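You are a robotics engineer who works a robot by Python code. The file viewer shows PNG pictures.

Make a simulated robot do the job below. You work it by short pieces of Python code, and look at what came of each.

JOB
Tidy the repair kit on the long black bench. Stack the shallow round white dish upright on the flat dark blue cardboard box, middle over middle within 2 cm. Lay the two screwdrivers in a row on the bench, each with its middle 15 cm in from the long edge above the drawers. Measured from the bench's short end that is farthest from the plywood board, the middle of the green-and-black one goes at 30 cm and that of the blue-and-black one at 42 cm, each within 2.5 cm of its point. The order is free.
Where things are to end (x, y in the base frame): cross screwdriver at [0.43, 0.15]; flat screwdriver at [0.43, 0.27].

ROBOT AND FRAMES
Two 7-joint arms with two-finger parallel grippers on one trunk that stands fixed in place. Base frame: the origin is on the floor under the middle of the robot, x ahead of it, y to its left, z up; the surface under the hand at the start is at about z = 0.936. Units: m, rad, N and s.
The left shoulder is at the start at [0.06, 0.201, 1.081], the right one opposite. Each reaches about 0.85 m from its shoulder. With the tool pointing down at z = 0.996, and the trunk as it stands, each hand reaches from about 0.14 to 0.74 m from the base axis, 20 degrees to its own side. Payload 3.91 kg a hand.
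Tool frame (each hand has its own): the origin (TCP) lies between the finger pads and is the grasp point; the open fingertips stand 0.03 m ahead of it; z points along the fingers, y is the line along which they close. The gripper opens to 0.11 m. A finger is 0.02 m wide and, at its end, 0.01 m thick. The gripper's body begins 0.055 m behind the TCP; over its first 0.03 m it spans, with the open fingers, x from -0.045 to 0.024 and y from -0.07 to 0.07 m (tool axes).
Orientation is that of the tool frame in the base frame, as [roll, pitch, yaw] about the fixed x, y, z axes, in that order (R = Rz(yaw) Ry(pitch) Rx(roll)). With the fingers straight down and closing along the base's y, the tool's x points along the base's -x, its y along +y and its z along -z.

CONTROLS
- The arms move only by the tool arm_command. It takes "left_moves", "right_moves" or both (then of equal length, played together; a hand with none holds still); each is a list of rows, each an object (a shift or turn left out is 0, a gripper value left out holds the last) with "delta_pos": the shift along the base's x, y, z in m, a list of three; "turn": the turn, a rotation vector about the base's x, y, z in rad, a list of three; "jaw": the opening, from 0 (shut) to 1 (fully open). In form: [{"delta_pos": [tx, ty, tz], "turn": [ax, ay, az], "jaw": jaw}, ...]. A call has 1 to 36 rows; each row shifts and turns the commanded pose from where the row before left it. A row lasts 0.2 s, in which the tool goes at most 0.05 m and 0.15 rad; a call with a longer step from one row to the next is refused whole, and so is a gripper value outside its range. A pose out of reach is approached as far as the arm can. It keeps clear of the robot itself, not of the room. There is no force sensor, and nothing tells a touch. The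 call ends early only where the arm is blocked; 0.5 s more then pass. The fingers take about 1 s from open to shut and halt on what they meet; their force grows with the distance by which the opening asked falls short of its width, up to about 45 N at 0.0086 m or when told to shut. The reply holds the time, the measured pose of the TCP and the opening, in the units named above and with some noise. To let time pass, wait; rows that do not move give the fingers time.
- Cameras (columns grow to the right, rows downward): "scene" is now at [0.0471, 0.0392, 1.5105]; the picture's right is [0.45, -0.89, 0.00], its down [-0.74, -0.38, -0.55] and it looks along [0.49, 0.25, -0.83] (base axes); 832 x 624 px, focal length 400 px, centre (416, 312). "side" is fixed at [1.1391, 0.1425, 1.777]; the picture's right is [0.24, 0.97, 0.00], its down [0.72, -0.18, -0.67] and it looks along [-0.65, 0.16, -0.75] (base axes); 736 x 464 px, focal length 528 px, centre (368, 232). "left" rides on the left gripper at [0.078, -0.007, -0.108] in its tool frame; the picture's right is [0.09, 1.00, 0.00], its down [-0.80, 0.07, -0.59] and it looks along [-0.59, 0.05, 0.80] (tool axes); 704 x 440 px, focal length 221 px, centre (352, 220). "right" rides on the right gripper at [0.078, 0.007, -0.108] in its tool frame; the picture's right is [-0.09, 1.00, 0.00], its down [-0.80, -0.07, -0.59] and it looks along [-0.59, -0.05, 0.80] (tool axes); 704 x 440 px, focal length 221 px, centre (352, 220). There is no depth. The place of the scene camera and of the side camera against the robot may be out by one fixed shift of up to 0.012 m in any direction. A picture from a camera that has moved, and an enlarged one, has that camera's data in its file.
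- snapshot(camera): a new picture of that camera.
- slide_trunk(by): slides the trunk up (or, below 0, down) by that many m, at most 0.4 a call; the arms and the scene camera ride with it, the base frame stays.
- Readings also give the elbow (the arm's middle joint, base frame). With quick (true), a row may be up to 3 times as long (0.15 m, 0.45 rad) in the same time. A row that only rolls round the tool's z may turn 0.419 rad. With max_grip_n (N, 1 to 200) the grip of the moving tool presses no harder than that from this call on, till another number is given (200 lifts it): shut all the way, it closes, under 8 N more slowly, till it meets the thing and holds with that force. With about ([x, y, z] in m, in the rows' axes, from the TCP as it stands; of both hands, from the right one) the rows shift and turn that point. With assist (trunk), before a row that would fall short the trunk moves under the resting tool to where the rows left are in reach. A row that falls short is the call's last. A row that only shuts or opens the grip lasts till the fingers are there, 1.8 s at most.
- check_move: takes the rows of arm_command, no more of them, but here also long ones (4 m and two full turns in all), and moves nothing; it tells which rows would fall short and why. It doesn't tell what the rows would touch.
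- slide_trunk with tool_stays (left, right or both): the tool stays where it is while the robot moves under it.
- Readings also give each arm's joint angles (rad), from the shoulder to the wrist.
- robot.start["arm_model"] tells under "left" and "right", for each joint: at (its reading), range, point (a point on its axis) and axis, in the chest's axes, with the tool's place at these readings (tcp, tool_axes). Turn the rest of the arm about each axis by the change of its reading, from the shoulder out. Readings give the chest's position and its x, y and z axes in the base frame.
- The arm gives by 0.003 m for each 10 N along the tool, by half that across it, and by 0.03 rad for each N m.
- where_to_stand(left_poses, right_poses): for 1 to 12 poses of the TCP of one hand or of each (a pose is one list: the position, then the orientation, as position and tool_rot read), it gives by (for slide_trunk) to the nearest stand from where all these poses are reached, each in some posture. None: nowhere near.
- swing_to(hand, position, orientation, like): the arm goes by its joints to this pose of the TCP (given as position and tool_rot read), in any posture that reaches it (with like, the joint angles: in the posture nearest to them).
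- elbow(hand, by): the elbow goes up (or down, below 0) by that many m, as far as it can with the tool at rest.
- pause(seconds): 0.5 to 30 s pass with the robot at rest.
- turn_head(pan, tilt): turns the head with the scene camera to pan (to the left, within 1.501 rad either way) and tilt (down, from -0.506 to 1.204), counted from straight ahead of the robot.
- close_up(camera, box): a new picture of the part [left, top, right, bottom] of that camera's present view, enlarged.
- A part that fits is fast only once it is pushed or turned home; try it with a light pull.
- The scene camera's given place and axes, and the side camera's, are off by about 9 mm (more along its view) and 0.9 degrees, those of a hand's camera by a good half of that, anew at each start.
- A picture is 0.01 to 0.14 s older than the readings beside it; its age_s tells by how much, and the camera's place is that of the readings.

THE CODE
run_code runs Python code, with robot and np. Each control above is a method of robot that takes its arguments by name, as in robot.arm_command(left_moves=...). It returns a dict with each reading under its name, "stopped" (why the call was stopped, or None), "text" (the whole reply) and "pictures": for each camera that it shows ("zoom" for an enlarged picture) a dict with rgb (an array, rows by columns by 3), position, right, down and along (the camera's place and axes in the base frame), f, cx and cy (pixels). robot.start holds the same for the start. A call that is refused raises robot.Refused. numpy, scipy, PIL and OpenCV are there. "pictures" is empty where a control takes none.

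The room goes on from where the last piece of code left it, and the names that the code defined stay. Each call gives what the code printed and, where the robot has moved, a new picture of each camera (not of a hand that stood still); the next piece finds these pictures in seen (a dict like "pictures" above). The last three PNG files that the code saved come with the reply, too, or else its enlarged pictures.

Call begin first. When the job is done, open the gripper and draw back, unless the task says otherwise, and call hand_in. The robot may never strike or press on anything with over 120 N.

Request:
begin()

```text
The code runs in /workdir/runs/start0.
time_s: 0.0
left_position: [0.3276, 0.3492, 1.2664]
left_tool_rot: [-3.141, -0.003, -3.141]
left_finger_gap: 0.1101
left_joint angles: [0.086, -0.105, 0.058, 1.407, -0.354, 1.813, -0.117]
left_elbow: [0.025, 0.3117, 1.3983]
right_position: [0.3771, 0.03, 1.2069]
right_tool_rot: [-3.141, -0.002, 3.141]
right_finger_gap: 0.1102
right_joint angles: [-0.716, 0.471, 0.143, 1.328, -0.291, 1.616, 0.878]
right_elbow: [0.1763, -0.2119, 1.3993]
trunk travel left (down, up): [-0.525, 0.065]
chest position: [0.0009, 0.0012, 1.0819]
chest axes: [[1.0, 0.0, -0.0012], [0.0, 1.0, -0.0008], [0.0012, 0.0008, 1.0]]
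head pan, tilt: [0.468, 0.984]
at 0 s; pictures: scene, right, left, side
```

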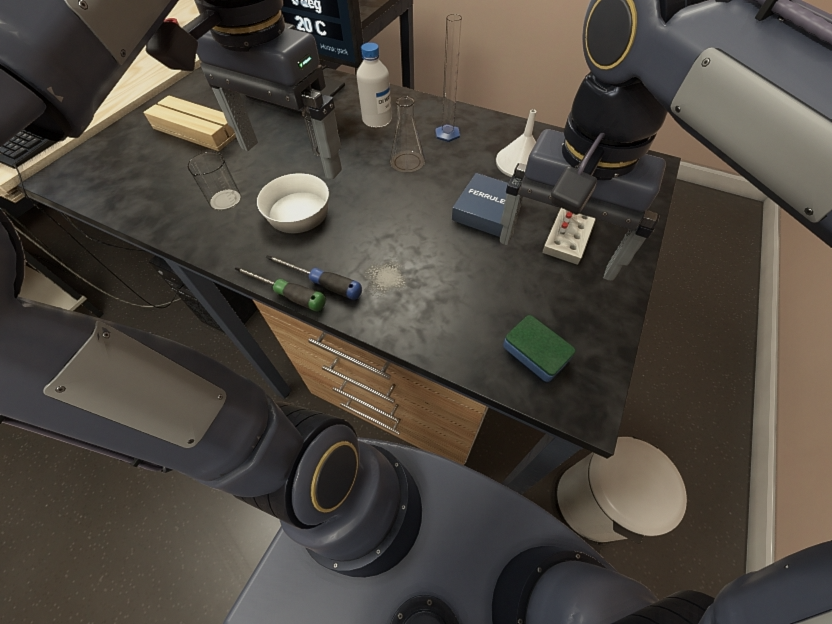

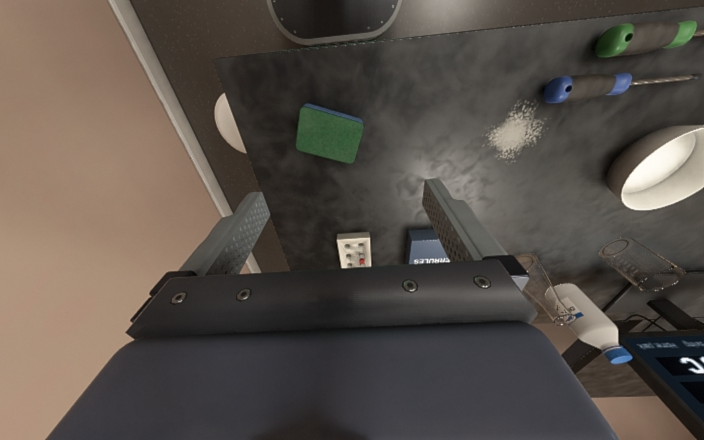

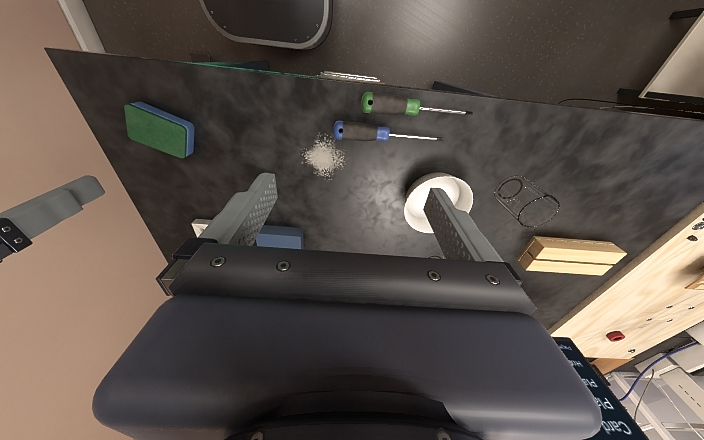

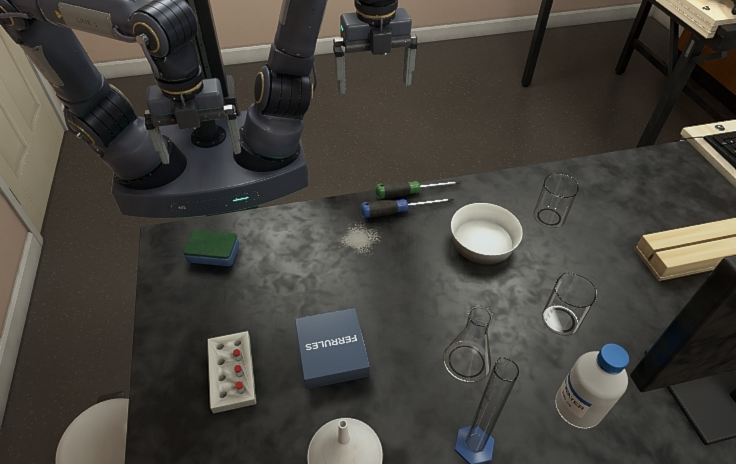

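```python
import numpy as np, cv2
from PIL import Image
st=robot.start
print(st.keys())
for k,p in st['pictures'].items():
    print(k,{a:(np.round(b,4) if a!='rgb' else b.shape) for a,b in p.items()})
def ray(p,u,v):
    d=np.array(p['along'])+np.array(p['right'])*(u-p['cx'])/p['f']+np.array(p['down'])*(v-p['cy'])/p['f']
    return np.array(p['position']),d/np.linalg.norm(d)
def onz(p,u,v,z=0.936):
    o,d=ray(p,u,v); return o+d*(z-o[2])/d[2]
def proj(p,X):
    X=np.array(X)-np.array(p['position']); a=X@np.array(p['along'])
    return np.array([p['cx']+p['f']*(X@np.array(p['right']))/a, p['cy']+p['f']*(X@np.array(p['down']))/a])
def tri(obs):
    A=np.zeros((3,3));b=np.zeros(3)
    for p,u,v in obs:
        o,d=ray(p,u,v);M=np.eye(3)-np.outer(d,d);A+=M;b+=M@o
    X=np.linalg.solve(A,b)
    return X,[np.round(proj(p,X)-[u,v],1) for p,u,v in obs]
P0=st['pictures']
print(st['arm_model'])
z1=robot.close_up(camera='scene',box=[180,140,420,320])
z2=robot.close_up(camera='side',box=[330,140,610,320])
z3=robot.close_up(camera='side',box=[180,280,460,460])
```

```text
dict_keys(['stopped', 'text', 'time_s', 'left_position', 'left_tool_rot', 'left_finger_gap', 'left_joint angles', 'left_elbow', 'right_position', 'right_tool_rot', 'right_finger_gap', 'right_joint angles', 'right_elbow', 'trunk travel left (down, up)', 'chest position', 'chest axes', 'head pan, tilt', 'pictures', 'arm_model'])
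scene {'position': array([0.0471, 0.0392, 1.5105]), 'right': array([ 4.509e-01, -8.926e-01,  2.000e-04]), 'down': array([-0.7443, -0.3761, -0.5519]), 'along': array([ 0.4927,  0.2487, -0.8339]), 'f': np.float64(399.5), 'cx': np.float64(416.0), 'cy': np.float64(312.0), 'age_s': np.float64(0.042), 'rgb': (624, 832, 3)}
right {'position': array([0.2982, 0.0381, 1.3145]), 'right': array([ 0.088 ,  0.9961, -0.0021]), 'down': array([ 0.8013, -0.0695,  0.5941]), 'along': array([ 0.5917, -0.0541, -0.8043]), 'f': np.float64(220.9), 'cx': np.float64(352.0), 'cy': np.float64(220.0), 'age_s': np.float64(0.021), 'rgb': (440, 704, 3)}
left {'position': array([0.2489, 0.3429, 1.3744]), 'right': array([-8.970e-02,  9.959e-01, -5.000e-04]), 'down': array([0.8018, 0.0725, 0.5932]), 'along': array([ 0.5908,  0.0528, -0.805 ]), 'f': np.float64(220.9), 'cx': np.float64(352.0), 'cy': np.float64(220.0), 'age_s': np.float64(0.05), 'rgb': (440, 704, 3)}
side {'position': array([1.1391, 0.1425, 1.777 ]), 'right': array([0.2365, 0.9716, 0.    ]), 'down': array([ 0.725 , -0.1765, -0.6658]), 'along': array([-0.6469,  0.1575, -0.7461]), 'f': np.float64(528.2), 'cx': np.float64(368.0), 'cy': np.float64(232.0), 'age_s': np.float64(0.033), 'rgb': (464, 736, 3)}
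{'left': {'at': [0.08517, -0.1042, 0.05829, 1.40708, -0.35465, 1.81322, -0.11764], 'range': [[-2.25147, 2.25147], [-1.46608, 2.05949], [-2.56563, 2.56563], [0.03491, 2.6529], [-2.86234, 2.86234], [-2.00713, 2.00713], [-3.00197, 3.00197]], 'point': [[0.0589, 0.1455, -0.1508], [0.0587, 0.2005, 0.0005], [0.0481, 0.2342, 0.0955], [0.0233, 0.3127, 0.3173], [0.1195, 0.3241, 0.3414], [0.324, 0.3482, 0.3926], [0.3241, 0.3483, 0.3226]], 'axis': [[-0.0011, 0.3421, 0.9397], [-0.0847, 0.9362, -0.341], [0.1048, -0.332, -0.9375], [-0.0269, 0.9414, -0.3363], [-0.9638, -0.1138, -0.2412], [-0.1174, 0.9931, 0.0006], [-0.0012, -0.0008, 1.0]], 'slides': [False, False, False, False, False, False, False], 'tcp': [0.3243, 0.3484, 0.1876], 'tool_axes': [[-1.0, 0.0001, -0.0012], [0.0001, 1.0, 0.0008], [0.0012, 0.0008, -1.0]]}, 'right': {'at': [-0.71558, 0.47072, 0.14224, 1.32785, -0.29217, 1.61583, 0.8779], 'range': [[-2.25147, 2.25147], [-1.46608, 2.05949], [-2.56563, 2.56563], [0.03491, 2.6529], [-2.86234, 2.86234], [-2.00713, 2.00713], [-3.00197, 3.00197]], 'point': [[0.0589, -0.147, -0.151], [0.0587, -0.2023, 0.0001], [0.0933, -0.205, 0.0954], [0.174, -0.2114, 0.3177], [0.2378, -0.1347, 0.3223], [0.3732, 0.0284, 0.3321], [0.3733, 0.0284, 0.2621]], 'axis': [[0.0011, 0.3437, -0.9391], [-0.6563, 0.7088, 0.2586], [0.3412, -0.0269, 0.9396], [-0.7451, 0.6017, 0.2878], [0.6383, 0.7684, 0.0462], [-0.7692, 0.639, 0.0001], [0.0007, 0.0011, -1.0]], 'slides': [False, False, False, False, False, False, False], 'tcp': [0.3734, 0.0286, 0.1271], 'tool_axes': [[-1.0, 0.0003, -0.0007], [0.0003, 1.0, 0.0011], [0.0007, 0.0011, -1.0]]}}
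at 0 s; pictures: 002_zoom.png, 003_zoom.png, 004_zoom.png
```

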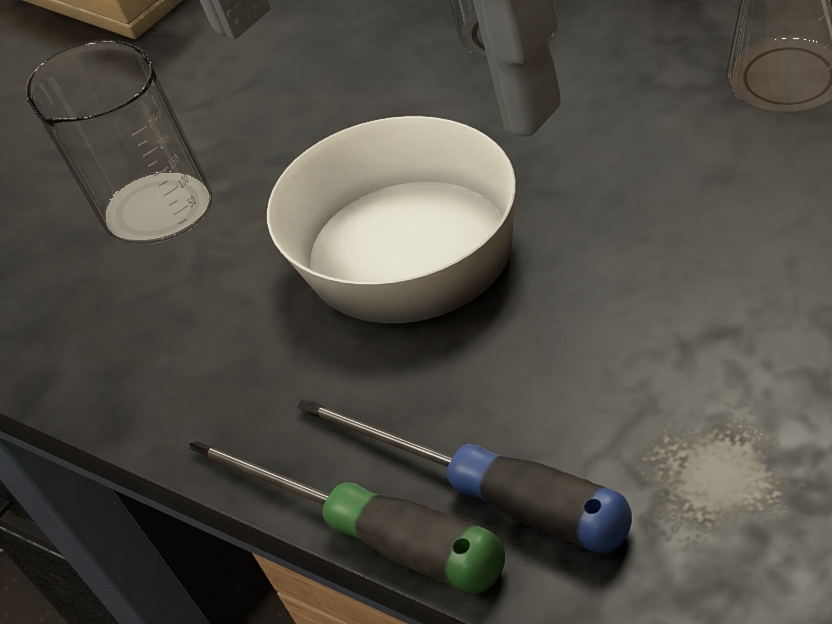

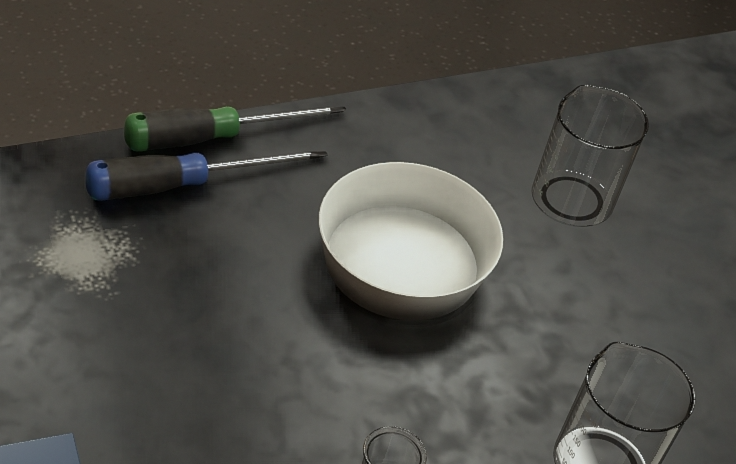

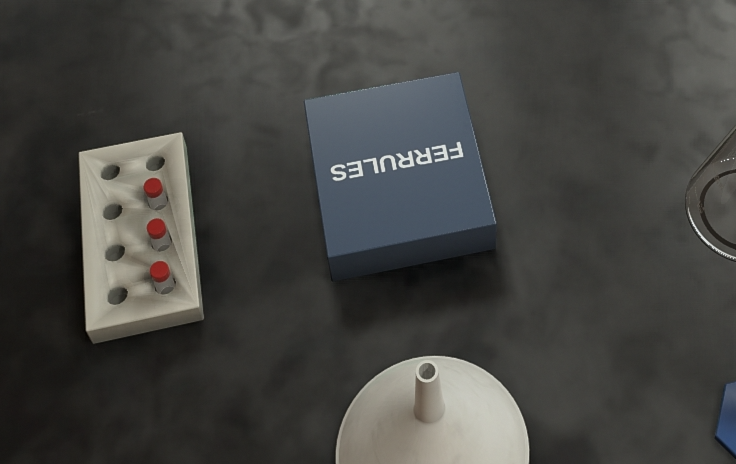

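```python
Z1=z1['pictures']['zoom'];Z2=z2['pictures']['zoom'];Z3=z3['pictures']['zoom']
S=P0['scene'];D=P0['side'];L=P0['left'];R=P0['right']
np.set_printoptions(precision=4,suppress=True)
print('green tip',tri([(Z1,190,445),(Z2,346,109),(L,472,113)]))
print('blue tip',tri([(Z1,298,404),(Z2,327,154),(L,442,139),(R,698,76)]))
print('green hole',tri([(Z1,461,546),(Z2,141,117),(L,370,102),(R,627,37)]))
print('blue hole',tri([(Z1,592,506),(Z2,102,165),(L,342,131),(R,562,87)]))
print('corner',tri([(S,612,455),(D,141,226),(L,45,48),(R,216,59)]))
for n,p,pts in [('S',S,[(612,453),(20,183),(300,315),(680,158)]),('D',D,[(141,226),(690,140),(128,440)]),('L',L,[(45,48),(700,117),(165,270)]),('R',R,[(216,59),(700,8),(290,268)])]:
    print(n,[onz(p,*q) for q in pts])
print('box top',[onz(Z3,*q,z=0.97) for q in [(305,100),(458,72),(496,223),(329,258)]])
print('box', tri([(Z3,305,100),(S,499,224)]), tri([(Z3,458,72),(S,453,207)]), tri([(Z3,496,223),(S,474,175)]))
```

```text
green tip (array([0.3157, 0.5623, 0.9384]), [array([-19.8,  -0.3]), array([-3.9,  2.8]), array([-3.1,  3.1])])
blue tip (array([0.3646, 0.5263, 0.9382]), [array([-15.1,   2.2]), array([-4.4,  2.1]), array([-1.2,  2.4]), array([-1.,  1.])])
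green hole (array([0.31  , 0.3737, 0.9663]), [array([-17.4,   6.4]), array([-2.9,  2. ]), array([-2.7,  2.9]), array([1.2, 1.6])])
blue hole (array([0.359 , 0.3283, 0.9635]), [array([-12.6,  11. ]), array([-1.7,  4.5]), array([-3.5,  1.5]), array([5.5, 1.6])])
corner (array([ 0.2858, -0.143 ,  0.9418]), [array([1.5, 6.6]), array([3. , 0.3]), array([-5.4,  3.8]), array([3.9, 1.1])])
S [array([ 0.2991, -0.1406,  0.936 ]), array([0.2977, 1.1384, 0.936 ]), array([0.2913, 0.3854, 0.936 ]), array([ 1.044 , -0.1423,  0.936 ])]
D [array([ 0.2773, -0.1514,  0.936 ]), array([0.2996, 1.1842, 0.936 ]), array([ 0.748 , -0.1523,  0.936 ])]
L [array([ 0.2805, -0.1376,  0.936 ]), array([0.2795, 0.9861, 0.936 ]), array([ 0.8037, -0.1632,  0.936 ])]
R [array([ 0.284 , -0.1508,  0.936 ]), array([0.2876, 0.4727, 0.936 ]), array([ 0.714 , -0.1576,  0.936 ])]
box top [array([0.6106, 0.138 , 0.97  ]), array([0.6132, 0.2461, 0.97  ]), array([0.7323, 0.2444, 0.97  ]), array([0.7308, 0.1355, 0.97  ])]
box (array([0.6124, 0.1436, 0.9741]), [array([ 7.8, -2.8]), array([2.9, 0.9])]) (array([0.6158, 0.2456, 0.9739]), [array([-0., -0.]), array([-0., -0.])]) (array([0.7311, 0.2462, 0.9683]), [array([ 2.3, -1.1]), array([0.7, 0.3])])
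at 0 s; pictures: none, as the robot has not moved
```

```python
from scipy.spatial.transform import Rotation as Rot
cur=dict(st)
def upd(r):
    for k,v in r.items():
        if k not in('pictures',): cur[k]=v
    return r
R0=Rot.from_matrix(np.array([[-1,0,0],[0,1,0],[0,0,-1.]]))
def ori(yaw=0,tilt=None):
    r=Rot.from_euler('z',yaw,degrees=True)*R0
    if tilt is not None: r=Rot.from_rotvec(np.radians(tilt))*r
    return r
def pose(h): return np.array(cur[h+'_position']),Rot.from_euler('xyz',cur[h+'_tool_rot'])
def rows(h,pos=None,rot=None,jaw=None,step=0.04,astep=0.12,n=None,frm=None):
    p,r=pose(h) if frm is None else frm
    dp=np.zeros(3) if pos is None else np.array(pos)-p
    dr=np.zeros(3) if rot is None else (rot*r.inv()).as_rotvec()
    if n is None: n=max(1,int(np.ceil(max(np.linalg.norm(dp)/step,np.linalg.norm(dr)/astep))))
    out=[]
    for i in range(n):
        d={'delta_pos':(dp/n).tolist(),'turn':(dr/n).tolist()}
        if jaw is not None: d['jaw']=float(jaw)
        out.append(d)
    return out
def show(r,h='left'):
    print('t',r.get('time_s'),'stop',r['stopped'],h,np.array(cur[h+'_position']),np.array(cur[h+'_tool_rot']),'gap',cur[h+'_finger_gap'],'q',cur[h+'_joint angles'],'elbow',cur[h+'_elbow'])
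def go(h,pos=None,rot=None,jaw=None,step=0.04,astep=0.12,**kw):
    r=upd(robot.arm_command(**{h+'_moves':rows(h,pos,rot,jaw,step,astep)},**kw)); show(r,h); return r
def chk(h,pos=None,rot=None):
    print(robot.check_move(**{h+'_moves':rows(h,pos,rot)})['text'])
chk('right',[0.36,-0.22,1.22])
chk('left',[0.34,0.42,1.12],ori(90))
r=go('right',[0.36,-0.22,1.22])
print(r['text'])
```

```text
every row is in reach
every row is in reach
t 2.5 stop None right [ 0.3579 -0.2207  1.2203] [-3.139 -0.003  3.141] gap 0.1102 q [-0.367, 0.003, -0.04, 1.592, -0.332, 1.66, 0.316] elbow [0.0598, -0.3184, 1.3984]
time_s: 2.5
left_position: [0.3275, 0.3499, 1.2668]
left_tool_rot: [-3.14, -0.003, -3.141]
left_finger_gap: 0.1101
left_joint angles: [0.086, -0.103, 0.058, 1.407, -0.354, 1.813, -0.119]
left_elbow: [0.025, 0.3117, 1.3983]
right_position: [0.3579, -0.2207, 1.2203]
right_tool_rot: [-3.139, -0.003, 3.141]
right_finger_gap: 0.1102
right_joint angles: [-0.367, 0.003, -0.04, 1.592, -0.332, 1.66, 0.316]
right_elbow: [0.0598, -0.3184, 1.3984]
right joints allow a turn about the tool's z of: [2.618, -3.316]
trunk travel left (down, up): [-0.525, 0.065]
chest position: [0.0015, 0.0008, 1.0806]
chest axes: [[1.0, 0.0, -0.0009], [0.0, 1.0, -0.0002], [0.0009, 0.0002, 1.0]]
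head pan, tilt: [0.468, 0.984]
at 2 s; pictures: scene, right, side
```

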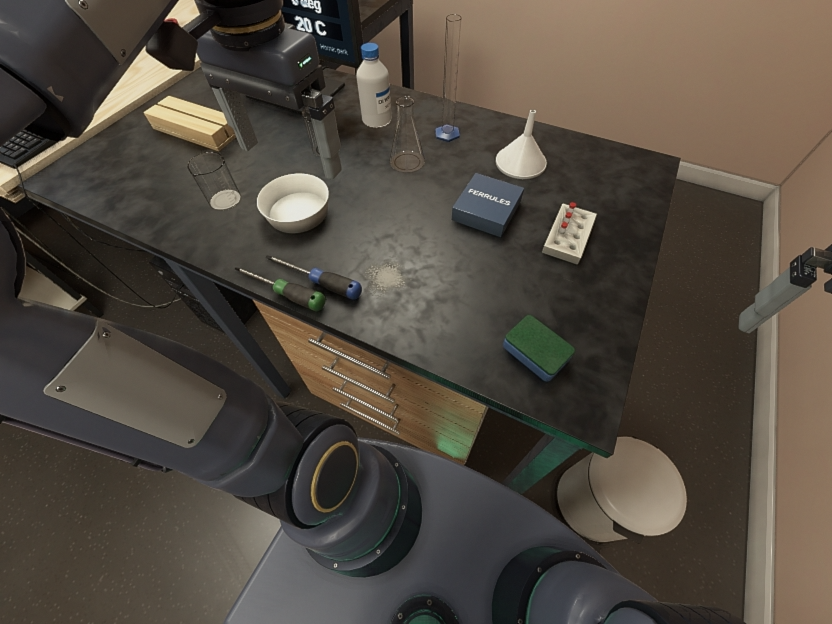

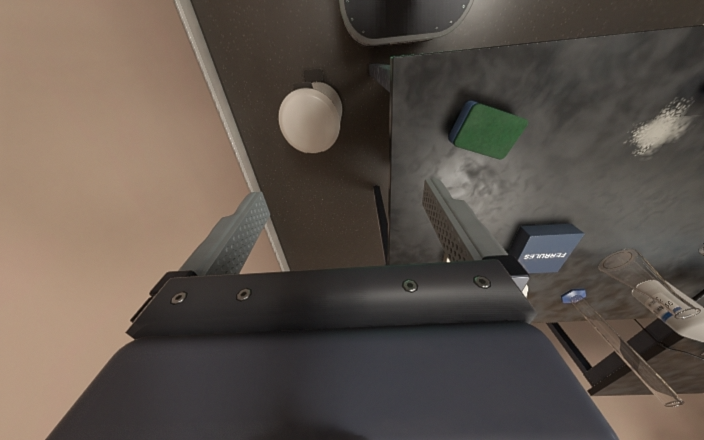

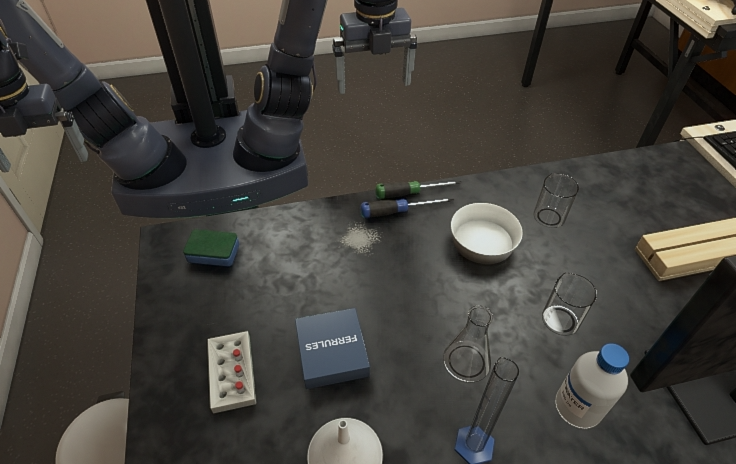

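```python
P1=dict(seen)
r=go('left',[0.36,0.46,1.12],ori(90))
P2=r['pictures']
z=robot.close_up(camera='left',box=[200,0,520,200]); ZL2=z['pictures']['zoom']
```

```text
t 6.5 stop None left [0.3573 0.46   1.1196] [ 3.136  0.001 -1.569] gap 0.1101 q [0.333, 0.077, -0.169, 1.555, -0.304, 1.353, 1.115] elbow [0.0863, 0.3267, 1.3968]
at 6 s; pictures: scene, left, side, 010_zoom.png
```

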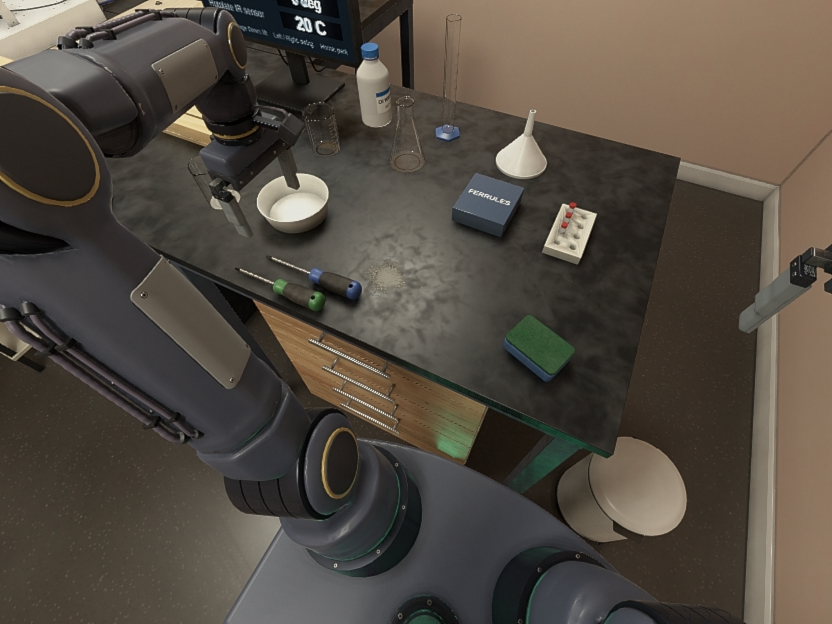

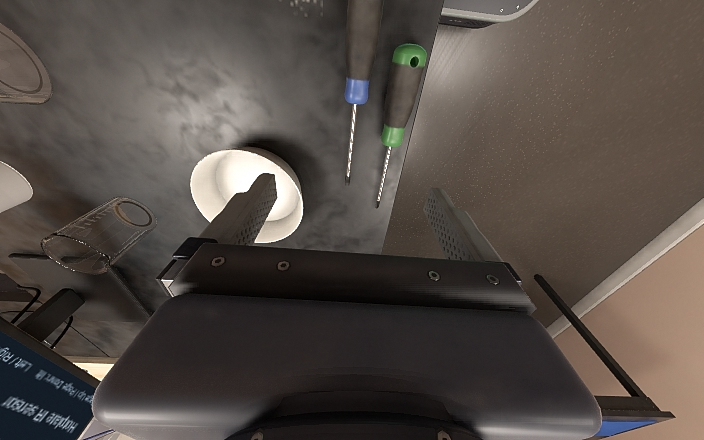

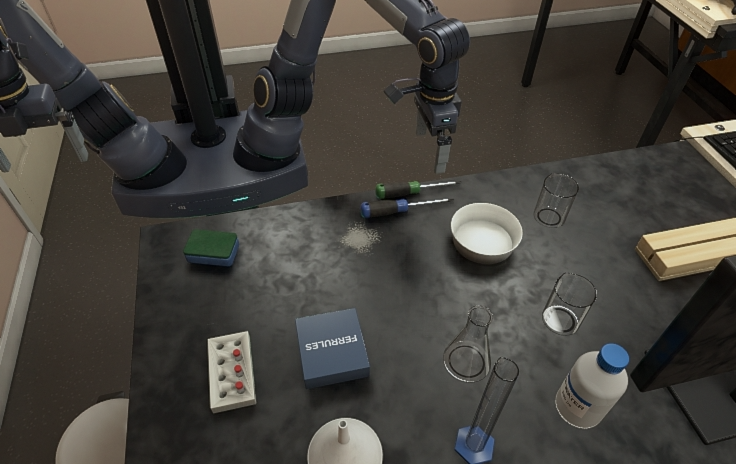

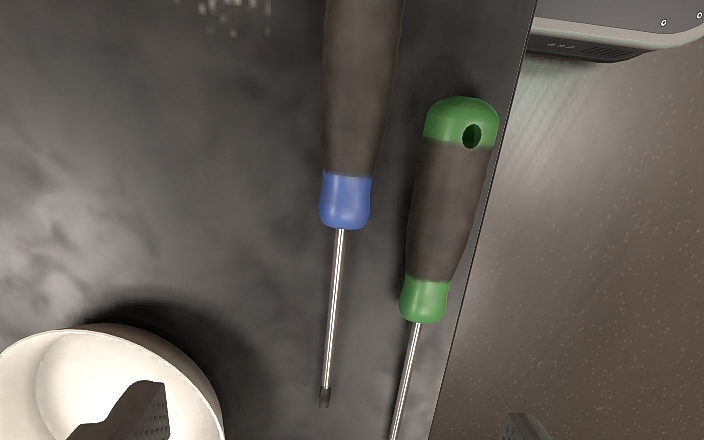

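```python
r=go('left',[0.335,0.37,1.08],ori(90))
P3=r['pictures']
z=robot.close_up(camera='left',box=[180,10,560,248]); ZL3=z['pictures']['zoom']
```

```text
t 7.6 stop None left [0.3333 0.3687 1.0806] [-3.136  0.002 -1.575] gap 0.1101 q [0.227, -0.045, -0.077, 1.901, -0.365, 1.194, 1.381] elbow [0.0439, 0.3142, 1.3995]
at 8 s; pictures: scene, left, side, 013_zoom.png
```

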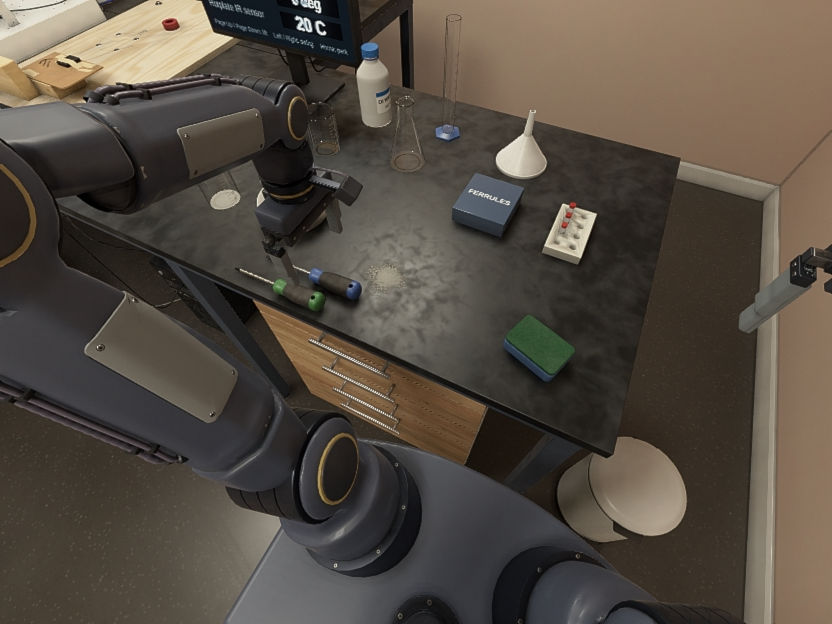

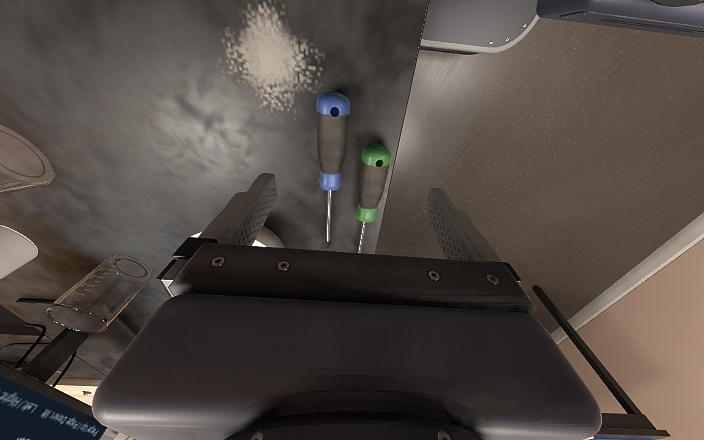

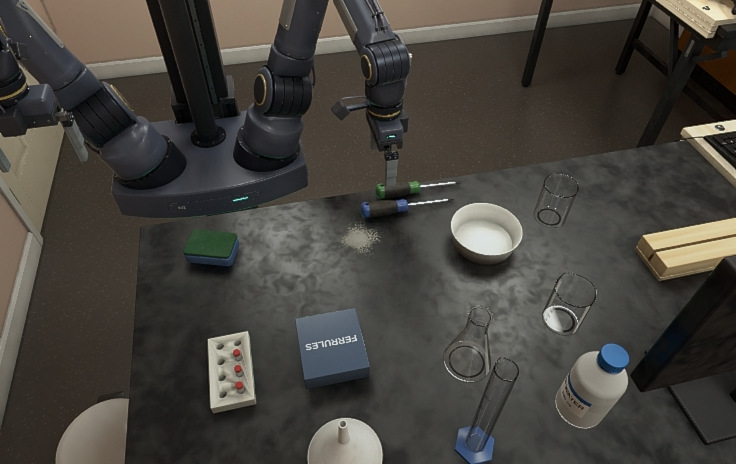

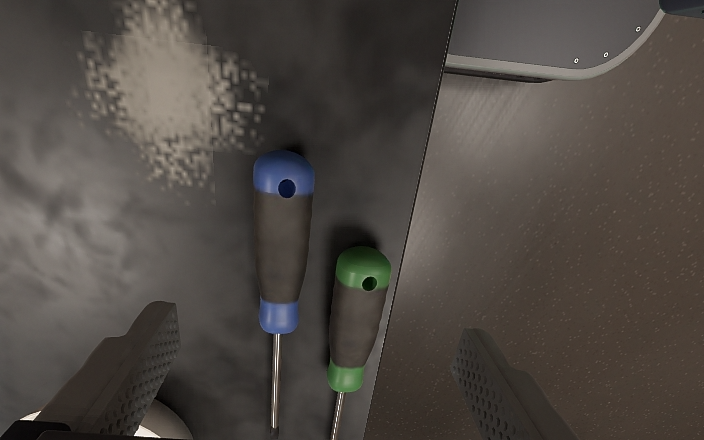

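```python
r=go('left',[0.46,0.53,1.13],ori(90))
P4=r['pictures']
z=robot.close_up(camera='left',box=[220,20,540,220]); ZL4=z['pictures']['zoom']
r=go('left',[0.48,0.50,1.14],ori(0))
P5=r['pictures']
z=robot.close_up(camera='left',box=[200,0,520,200]); ZL5=z['pictures']['zoom']
```

```text
t 9.2 stop None left [0.4607 0.5322 1.1309] [-3.142 -0.005 -1.567] gap 0.1101 q [0.414, 0.464, -0.175, 0.944, -0.213, 1.55, 0.997] elbow [0.1977, 0.3592, 1.3418]
t 12.5 stop None left [0.4813 0.4988 1.1388] [-3.139  0.002  3.14 ] gap 0.1101 q [0.461, 0.468, 0.066, 0.948, -0.347, 1.581, -0.435] elbow [0.1964, 0.3655, 1.3415]
at 12 s; pictures: scene, left, side, 016_zoom.png, 018_zoom.png
```

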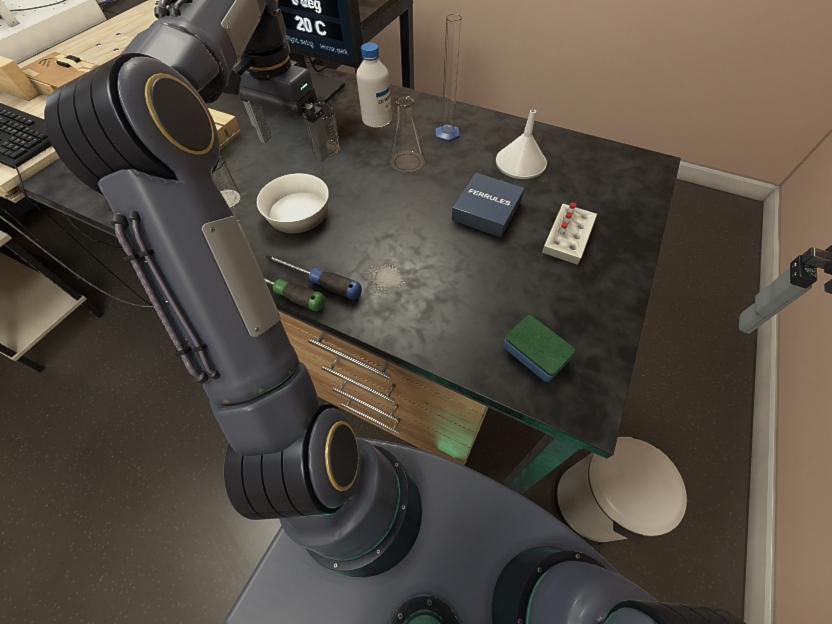

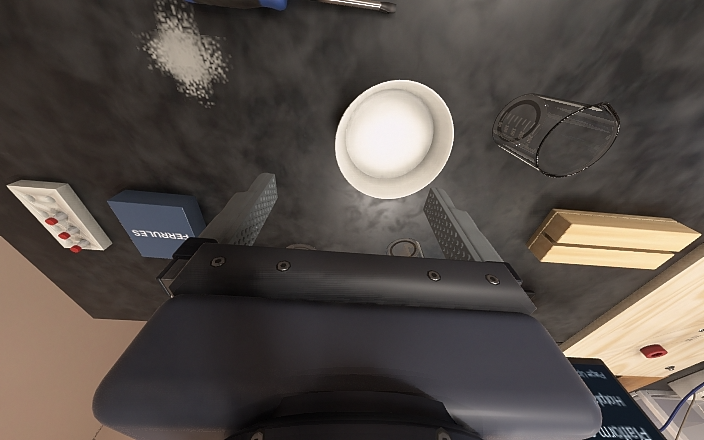

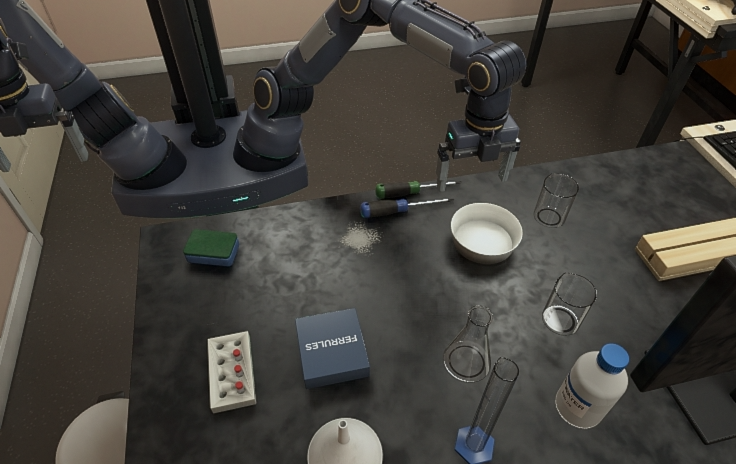

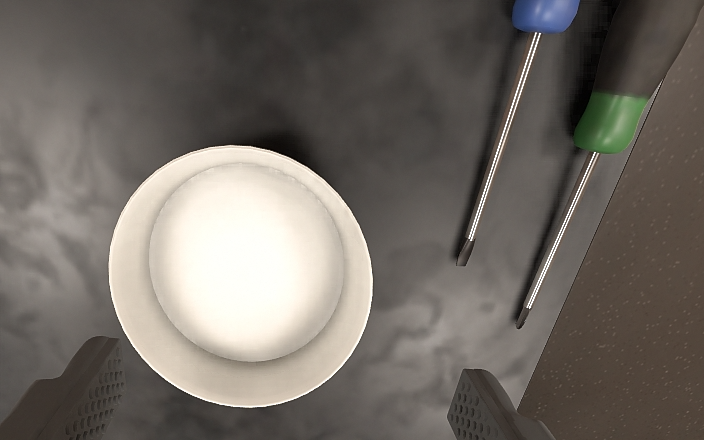

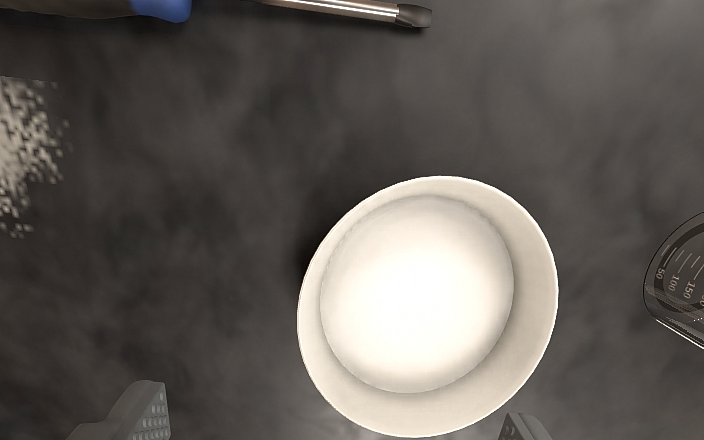

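```python
r=go('left',[0.46,0.22,1.15],ori(0))
P6=r['pictures']
r=go('left',[0.63,0.19,1.14],ori(0))
P7=r['pictures']
z=robot.close_up(camera='left',box=[200,40,520,240]); ZL7=z['pictures']['zoom']
Image.fromarray(P6['left']['rgb']).save('p6.png')
```

```text
t 15.0 stop None left [0.4624 0.2212 1.1503] [ 3.14   0.001 -3.138] gap 0.1101 q [-0.007, 0.311, 0.243, 1.45, -0.417, 1.484, 0.3] elbow [0.1644, 0.3093, 1.3823]
t 16.5 stop None left [0.6292 0.1884 1.1398] [ 3.139  0.    -3.14 ] gap 0.1101 q [-0.126, 0.911, 0.192, 0.541, -0.503, 1.766, 0.171] elbow [0.325, 0.2436, 1.2876]
Traceback (most recent call last):
  File "code7", line 7, in <module>
    Image.fromarray(P6['left']['rgb']).save('p6.png')
                    ~~^^^^^^^^
KeyError: 'left'
at 17 s; pictures: scene, left, side, 022_zoom.png
```

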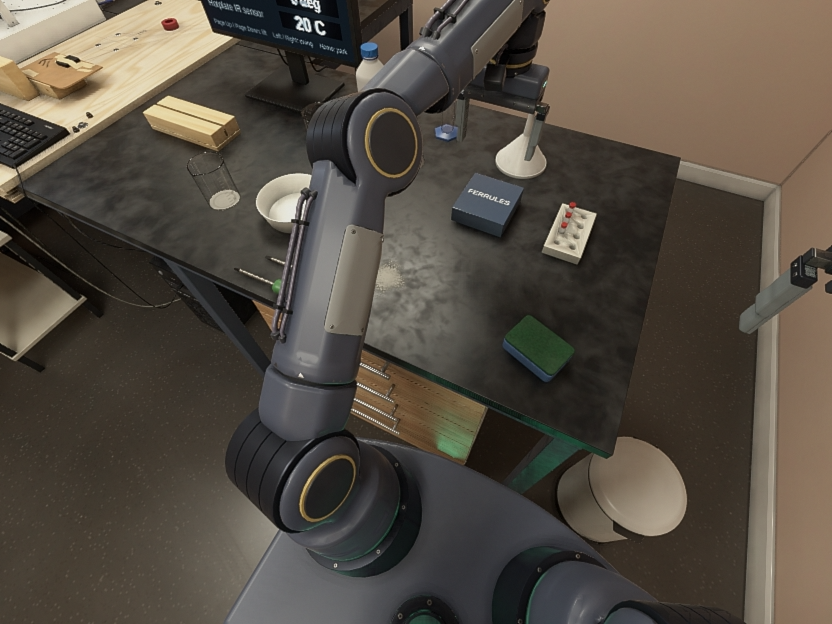

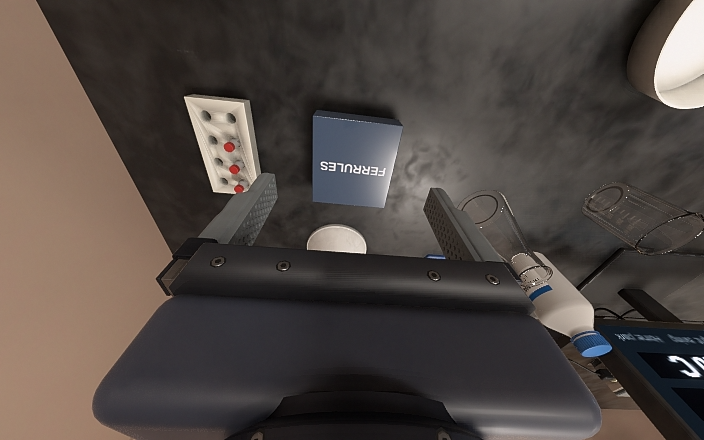

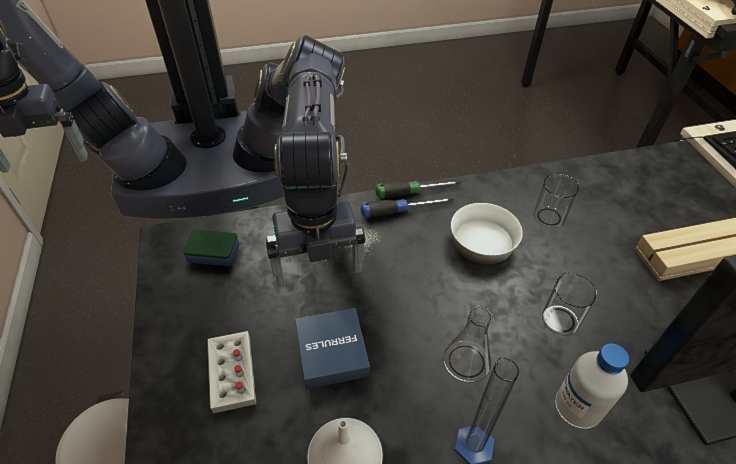

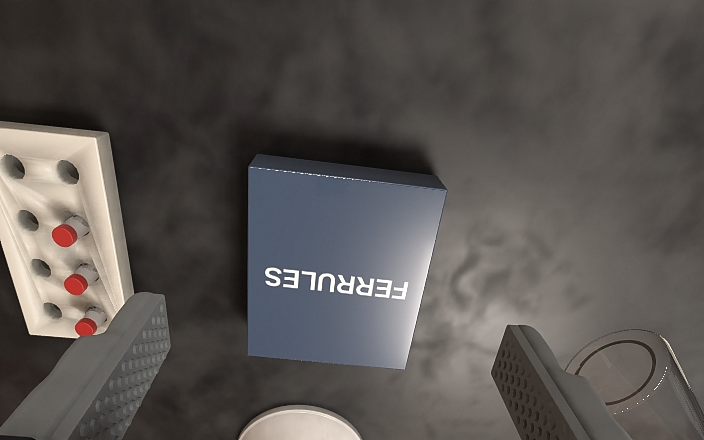

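```python
L7=seen['left']
z=robot.close_up(camera='scene',box=[430,140,630,290]); ZS7=z['pictures']['zoom']
r=go('left',[0.56,0.19,1.14],ori(0))
r=go('left',[0.56,0.20,1.14],ori(90))
z=robot.close_up(camera='left',box=[100,20,420,220]); ZL8=z['pictures']['zoom']
```

```text
t 17.4 stop None left [0.5588 0.1899 1.1405] [3.14  0.003 3.134] gap 0.1101 q [-0.068, 0.63, 0.255, 1.045, -0.485, 1.583, 0.295] elbow [0.2609, 0.2815, 1.3423]
t 20.5 stop None left [0.561  0.2015 1.1396] [-3.139 -0.006 -1.568] gap 0.1101 q [-0.211, 0.616, -0.063, 1.037, -0.304, 1.541, 1.751] elbow [0.2526, 0.2584, 1.3539]
at 21 s; pictures: scene, left, side, 024_zoom.png, 027_zoom.png
```

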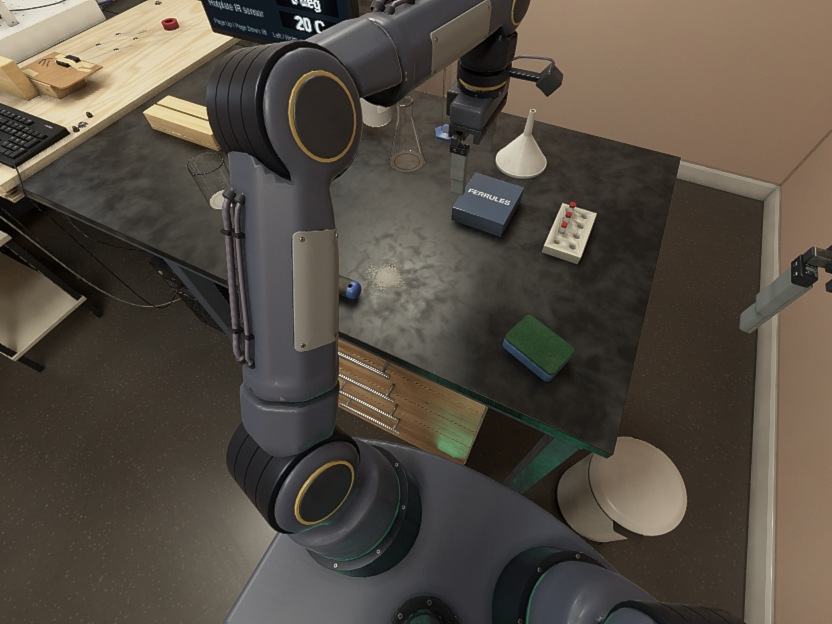

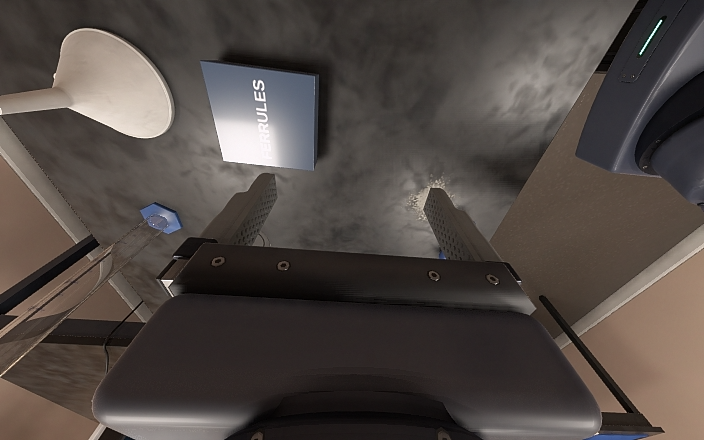

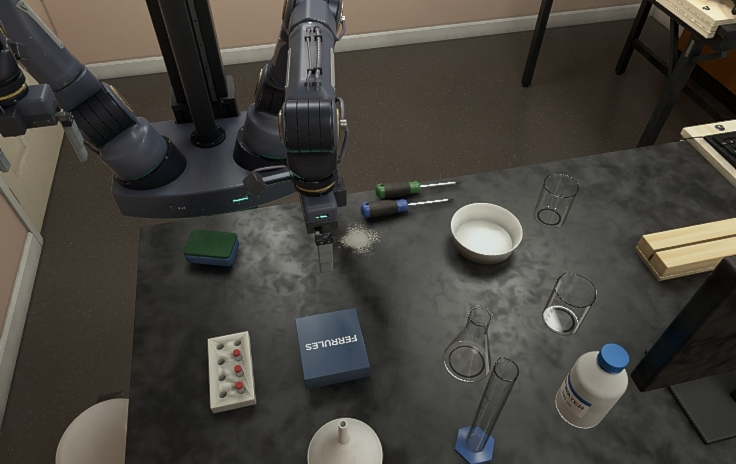

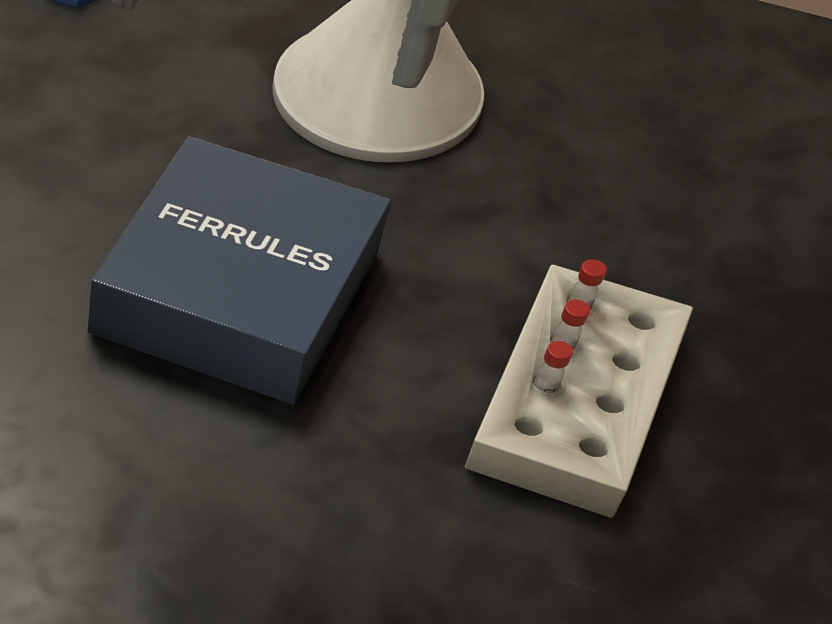

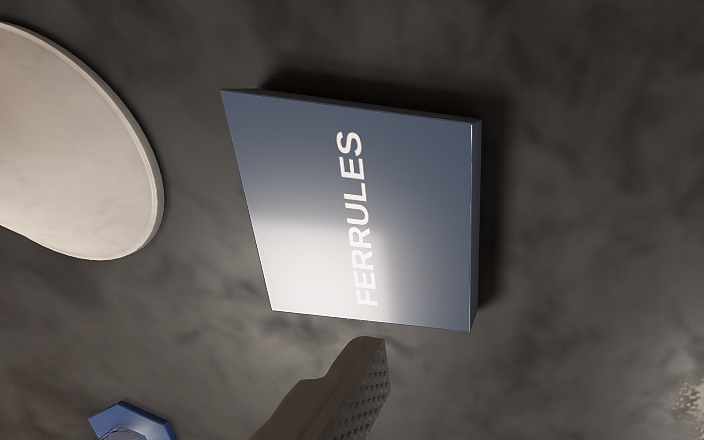

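```python
from scipy.optimize import least_squares
for p in [L,ZL2,ZL3,ZL4,ZL5,ZL7,L7,ZL8]: p['cam']='left'
for p in [S,Z1,ZS7]: p['cam']='scene'
for p in [D,Z2,Z3]: p['cam']='side'
R['cam']='right'; R1=P1['right']; R1['cam']='right'
OBS={
'gtip':[(Z1,190,445),(Z2,346,109),(L,472,113),(ZL4,518,327)],
'btip':[(Z1,298,404),(Z2,327,154),(L,442,139),(ZL2,324,407),(ZL4,461,265),(ZL5,432,18),(R,698,76)],
'ghole':[(Z1,461,546),(Z2,141,117),(L,370,102),(ZL2,472,135),(ZL3,369,283),(R,627,37)],
'bhole':[(Z1,592,506),(Z2,102,165),(L,342,131),(ZL3,287,188),(R,562,87)],
'bNR':[(Z3,305,100),(ZL7,248,166),(ZS7,305,353),(ZL8,472,123)],
'bNL':[(Z3,458,72),(ZL7,447,190),(ZS7,92,280),(ZL8,470,331)],
'bFL':[(Z3,496,223),(ZL7,405,369),(ZS7,189,136),(ZL8,272,310)],
'bFR':[(Z3,329,258),(ZL7,248,355),(ZS7,390,199),(ZL8,220,89)],
'bNRb':[(ZL7,256,154),(ZS7,295,404),(ZL8,482,121)],
'bNLb':[(ZL7,437,176),(ZS7,88,332)],
'cap1':[(Z3,153,186),(ZL7,64,236),(ZS7,559,349)],
'cap2':[(Z3,156,228),(ZL7,76,284),(ZS7,576,308)],
'cap3':[(Z3,160,270),(ZL7,85,327),(ZS7,593,268)],
'corner':[(S,613,451),(D,141,226),(L,45,48),(R,216,59),(R1,392,57)],
}
cams=['left','scene','side','right']
CAL={c:np.zeros(6) for c in cams}
def corr(p,c=None,cam=None):
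    if c is None: c=CAL[cam or p['cam']]
    M=np.array([p['right'],p['down'],p['along']]).T
    M2=M@Rot.from_rotvec(c[3:]).as_matrix()
    q=dict(p); q['position']=np.array(p['position'])+M@c[:3]; q['right'],q['down'],q['along']=M2.T
    return q
names=list(OBS)
X0=np.array([tri(OBS[n])[0] for n in names])
def res(x):
    C={c:x[6*i:6*i+6] for i,c in enumerate(cams)}; X=x[24:].reshape(-1,3); out=[]
    for n,Xi in zip(names,X):
        for p,u,v in OBS[n]:
            e=proj(corr(p,C[p['cam']]),Xi)-[u,v]
            sig=np.hypot(1.0,p['f']*0.003)
            out+=list(e/sig)
    for c in cams:
        s=(0.004,0.007) if c in('left','right') else (0.012,0.015)
        out+=list(C[c][:3]/s[0])+list(C[c][3:]/s[1])
    for n in ['bNRb','bNLb','corner']: out.append((X[names.index(n)][2]-0.936)/0.002)
    return np.array(out)
sol=least_squares(res,np.r_[np.zeros(24),X0.ravel()],loss='soft_l1')
for i,c in enumerate(cams): CAL[c]=sol.x[6*i:6*i+6]; print(c,CAL[c])
PT=dict(zip(names,sol.x[24:].reshape(-1,3)))
for n in names: print(n,PT[n],[tuple(np.round(proj(corr(p),PT[n])-[u,v],1).tolist()) for p,u,v in OBS[n]])
boxc=np.mean([PT[k] for k in['bNR','bNL','bFL','bFR']],0);print('box',boxc)
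```

```text
left [-0.     -0.0007 -0.0053 -0.001   0.0011 -0.0074]
scene [-0.0027  0.007  -0.0227 -0.0053 -0.0089  0.0101]
side [-0.0014 -0.0015  0.0076  0.0005  0.0017 -0.0084]
right [ 0.0056 -0.0012 -0.0025  0.0022  0.0023 -0.0043]
gtip [0.3064 0.5665 0.938 ] [(0.2, 0.7), (-1.6, -0.8), (0.1, 0.1), (-0.1, 0.1)]
btip [0.3569 0.532  0.9386] [(-0.1, -1.0), (0.1, -1.6), (2.2, 0.6), (0.7, -0.5), (-1.4, 1.7), (-2.9, -0.0), (-0.1, -1.1)]
ghole [0.3039 0.3774 0.9658] [(-0.1, -3.0), (-0.1, -0.9), (0.4, 0.9), (0.6, 0.2), (0.6, 0.2), (-1.0, 0.0)]
bhole [0.3542 0.3324 0.9597] [(1.1, 3.4), (1.6, 4.9), (-0.4, -0.4), (0.0, -0.2), (1.6, 0.7)]
bNR [0.6078 0.1403 0.9688] [(-1.0, 0.1), (0.9, 0.1), (0.6, -1.6), (0.3, -0.5)]
bNL [0.6095 0.2491 0.9682] [(0.7, 0.3), (-0.2, -0.2), (0.2, -0.3), (-0.1, 0.2)]
bFL [0.728  0.2473 0.9687] [(-0.3, 0.1), (-0.3, -0.1), (-0.9, 0.5), (-0.1, 0.3)]
bFR [0.7268 0.1388 0.9682] [(-0.5, -0.4), (0.1, -1.2), (-0.5, 0.5), (-0.7, 0.2)]
bNRb [0.6073 0.1406 0.9362] [(1.4, -0.5), (-1.9, -2.6), (-0.3, -1.4)]
bNLb [0.6092 0.249  0.9357] [(-0.0, -0.2), (0.1, -1.8)]
cap1 [0.6541 0.0353 0.9742] [(0.2, 0.1), (-0.0, 0.0), (-0.0, 0.0)]
cap2 [0.684  0.0353 0.9733] [(0.7, -0.4), (-0.1, 0.2), (-0.4, 1.3)]
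cap3 [0.7134 0.0351 0.9739] [(-0.4, -0.6), (0.0, 0.3), (-0.3, 1.4)]
corner [ 0.282  -0.147   0.9352] [(0.4, 1.0), (0.2, 0.5), (-0.1, 0.7), (-0.5, 0.1), (1.6, -0.1)]
box [0.668  0.1939 0.9685]
at 21 s; pictures: none, as the robot has not moved
```

```python
def C_(p): return corr(p)
def contour(p,seed,th=120):
    g=cv2.cvtColor(np.ascontiguousarray(p['rgb']),cv2.COLOR_RGB2GRAY); m=(g>th).astype(np.uint8)
    n,lab=cv2.connectedComponents(m); m=(lab==lab[seed[1],seed[0]]).astype(np.uint8)
    c=max(cv2.findContours(m,cv2.RETR_EXTERNAL,cv2.CHAIN_APPROX_NONE)[0],key=len)[:,0,:]
    return c[::15].astype(float)
def fitcirc(obs,x0):
    def f(x):
        out=[]
        for p,pts in obs:
            q=C_(p)
            for u,v in pts:
                X=onz(q,u,v,x[2]); out.append(np.hypot(X[0]-x[0],X[1]-x[1])-x[3])
        return np.array(out)
    s=least_squares(f,x0,loss='soft_l1',f_scale=0.001); return s.x,np.std(s.fun)
rim=[(ZL4,contour(ZL4,(240,270))),(ZL5,contour(ZL5,(420,300))),
 (Z1,[(267,215),(415,116),(516,185),(365,285),(300,268),(470,252),(330,138)]*3),(Z2,[(319,218),(398,162),(503,240),(425,297),(350,272)]*3)]
print('rim',fitcirc(rim,[0.46,0.52,0.98,0.06]))
fl=[(ZL4,[(149,258),(245,162),(344,265),(255,361)]),(ZL5,[(320,305),(428,195),(514,285),(408,393)]),(Z1,[(310,265),(420,182),(500,208)]),(Z2,[(395,208),(476,268),(333,243)])]
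print('floor',fitcirc(fl,[0.46,0.52,0.94,0.05]))
print('outer bottom',[onz(C_(Z1),u,v,0.938) for u,v in [(390,322),(330,303),(470,295)]])
# screwdrivers
for n,p,pts in [('blue ZL3',ZL3,[(283,151),(254,175),(314,180),(255,240),(309,242),(262,300),(297,302),(277,333)]),('green ZL3',ZL3,[(364,246),(336,266),(390,270),(331,325),(379,328),(345,391)]),('green ZL2',ZL2,[(463,96),(424,125),(498,128),(410,210),(476,222),(418,323)]),('blue ZL2',ZL2,[(324,40),(400,40),(340,229)])]:
    print(n,[onz(C_(p),u,v,0.951).round(4).tolist() for u,v in pts])
print('side', [onz(C_(Z2),u,v,0.951).round(4).tolist() for u,v in [(125,132),(240,121),(87,179),(207,167)]])
print('shaft start blue',tri([(C_(Z2),207,167),(C_(ZL2),340,229),(C_(ZL4),537,32),(C_(Z1),450,461)]))
print('shaft start green',tri([(C_(Z2),240,120),(C_(ZL2),418,323),(C_(ZL4),594,153),(C_(Z1),326,499)]))
```

```text
rim (array([0.4904, 0.5485, 0.9804, 0.0739]), np.float64(0.0161484438040331))
floor (array([0.4879, 0.5506, 0.9363, 0.0603]), np.float64(0.0011507283765040469))
outer bottom [array([0.4312, 0.5232, 0.938 ]), array([0.4282, 0.5646, 0.938 ]), array([0.4701, 0.4934, 0.938 ])]
blue ZL3 [[0.3575, 0.317, 0.951], [0.3725, 0.3295, 0.951], [0.3405, 0.329, 0.951], [0.372, 0.3635, 0.951], [0.3407, 0.3617, 0.951], [0.3677, 0.4007, 0.951], [0.3455, 0.4, 0.951], [0.3575, 0.4236, 0.951]]
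green ZL3 [[0.3085, 0.3611, 0.951], [0.3234, 0.3744, 0.951], [0.2906, 0.3738, 0.951], [0.3222, 0.4142, 0.951], [0.2903, 0.4134, 0.951], [0.306, 0.4675, 0.951]]
green ZL2 [[0.3086, 0.3637, 0.951], [0.3239, 0.3758, 0.951], [0.2893, 0.3735, 0.951], [0.3238, 0.4106, 0.951], [0.289, 0.4127, 0.951], [0.3083, 0.4667, 0.951]]
blue ZL2 [[0.3727, 0.3511, 0.951], [0.3403, 0.3479, 0.951], [0.3583, 0.4227, 0.951]]
side [[0.305, 0.3633, 0.951], [0.3142, 0.4649, 0.951], [0.3531, 0.3184, 0.951], [0.3621, 0.4208, 0.951]]
shaft start blue (array([0.357 , 0.4231, 0.9466]), [array([ 0.6, -1.1]), array([ 2.3, -0.3]), array([-1.5,  4.9]), array([ 5.2, -0.4])])
shaft start green (array([0.3068, 0.4677, 0.9459]), [array([ 0.2, -1. ]), array([ 1., -1.]), array([-1.1,  5. ]), array([4.8, 0.3])])
at 21 s; pictures: none, as the robot has not moved
```

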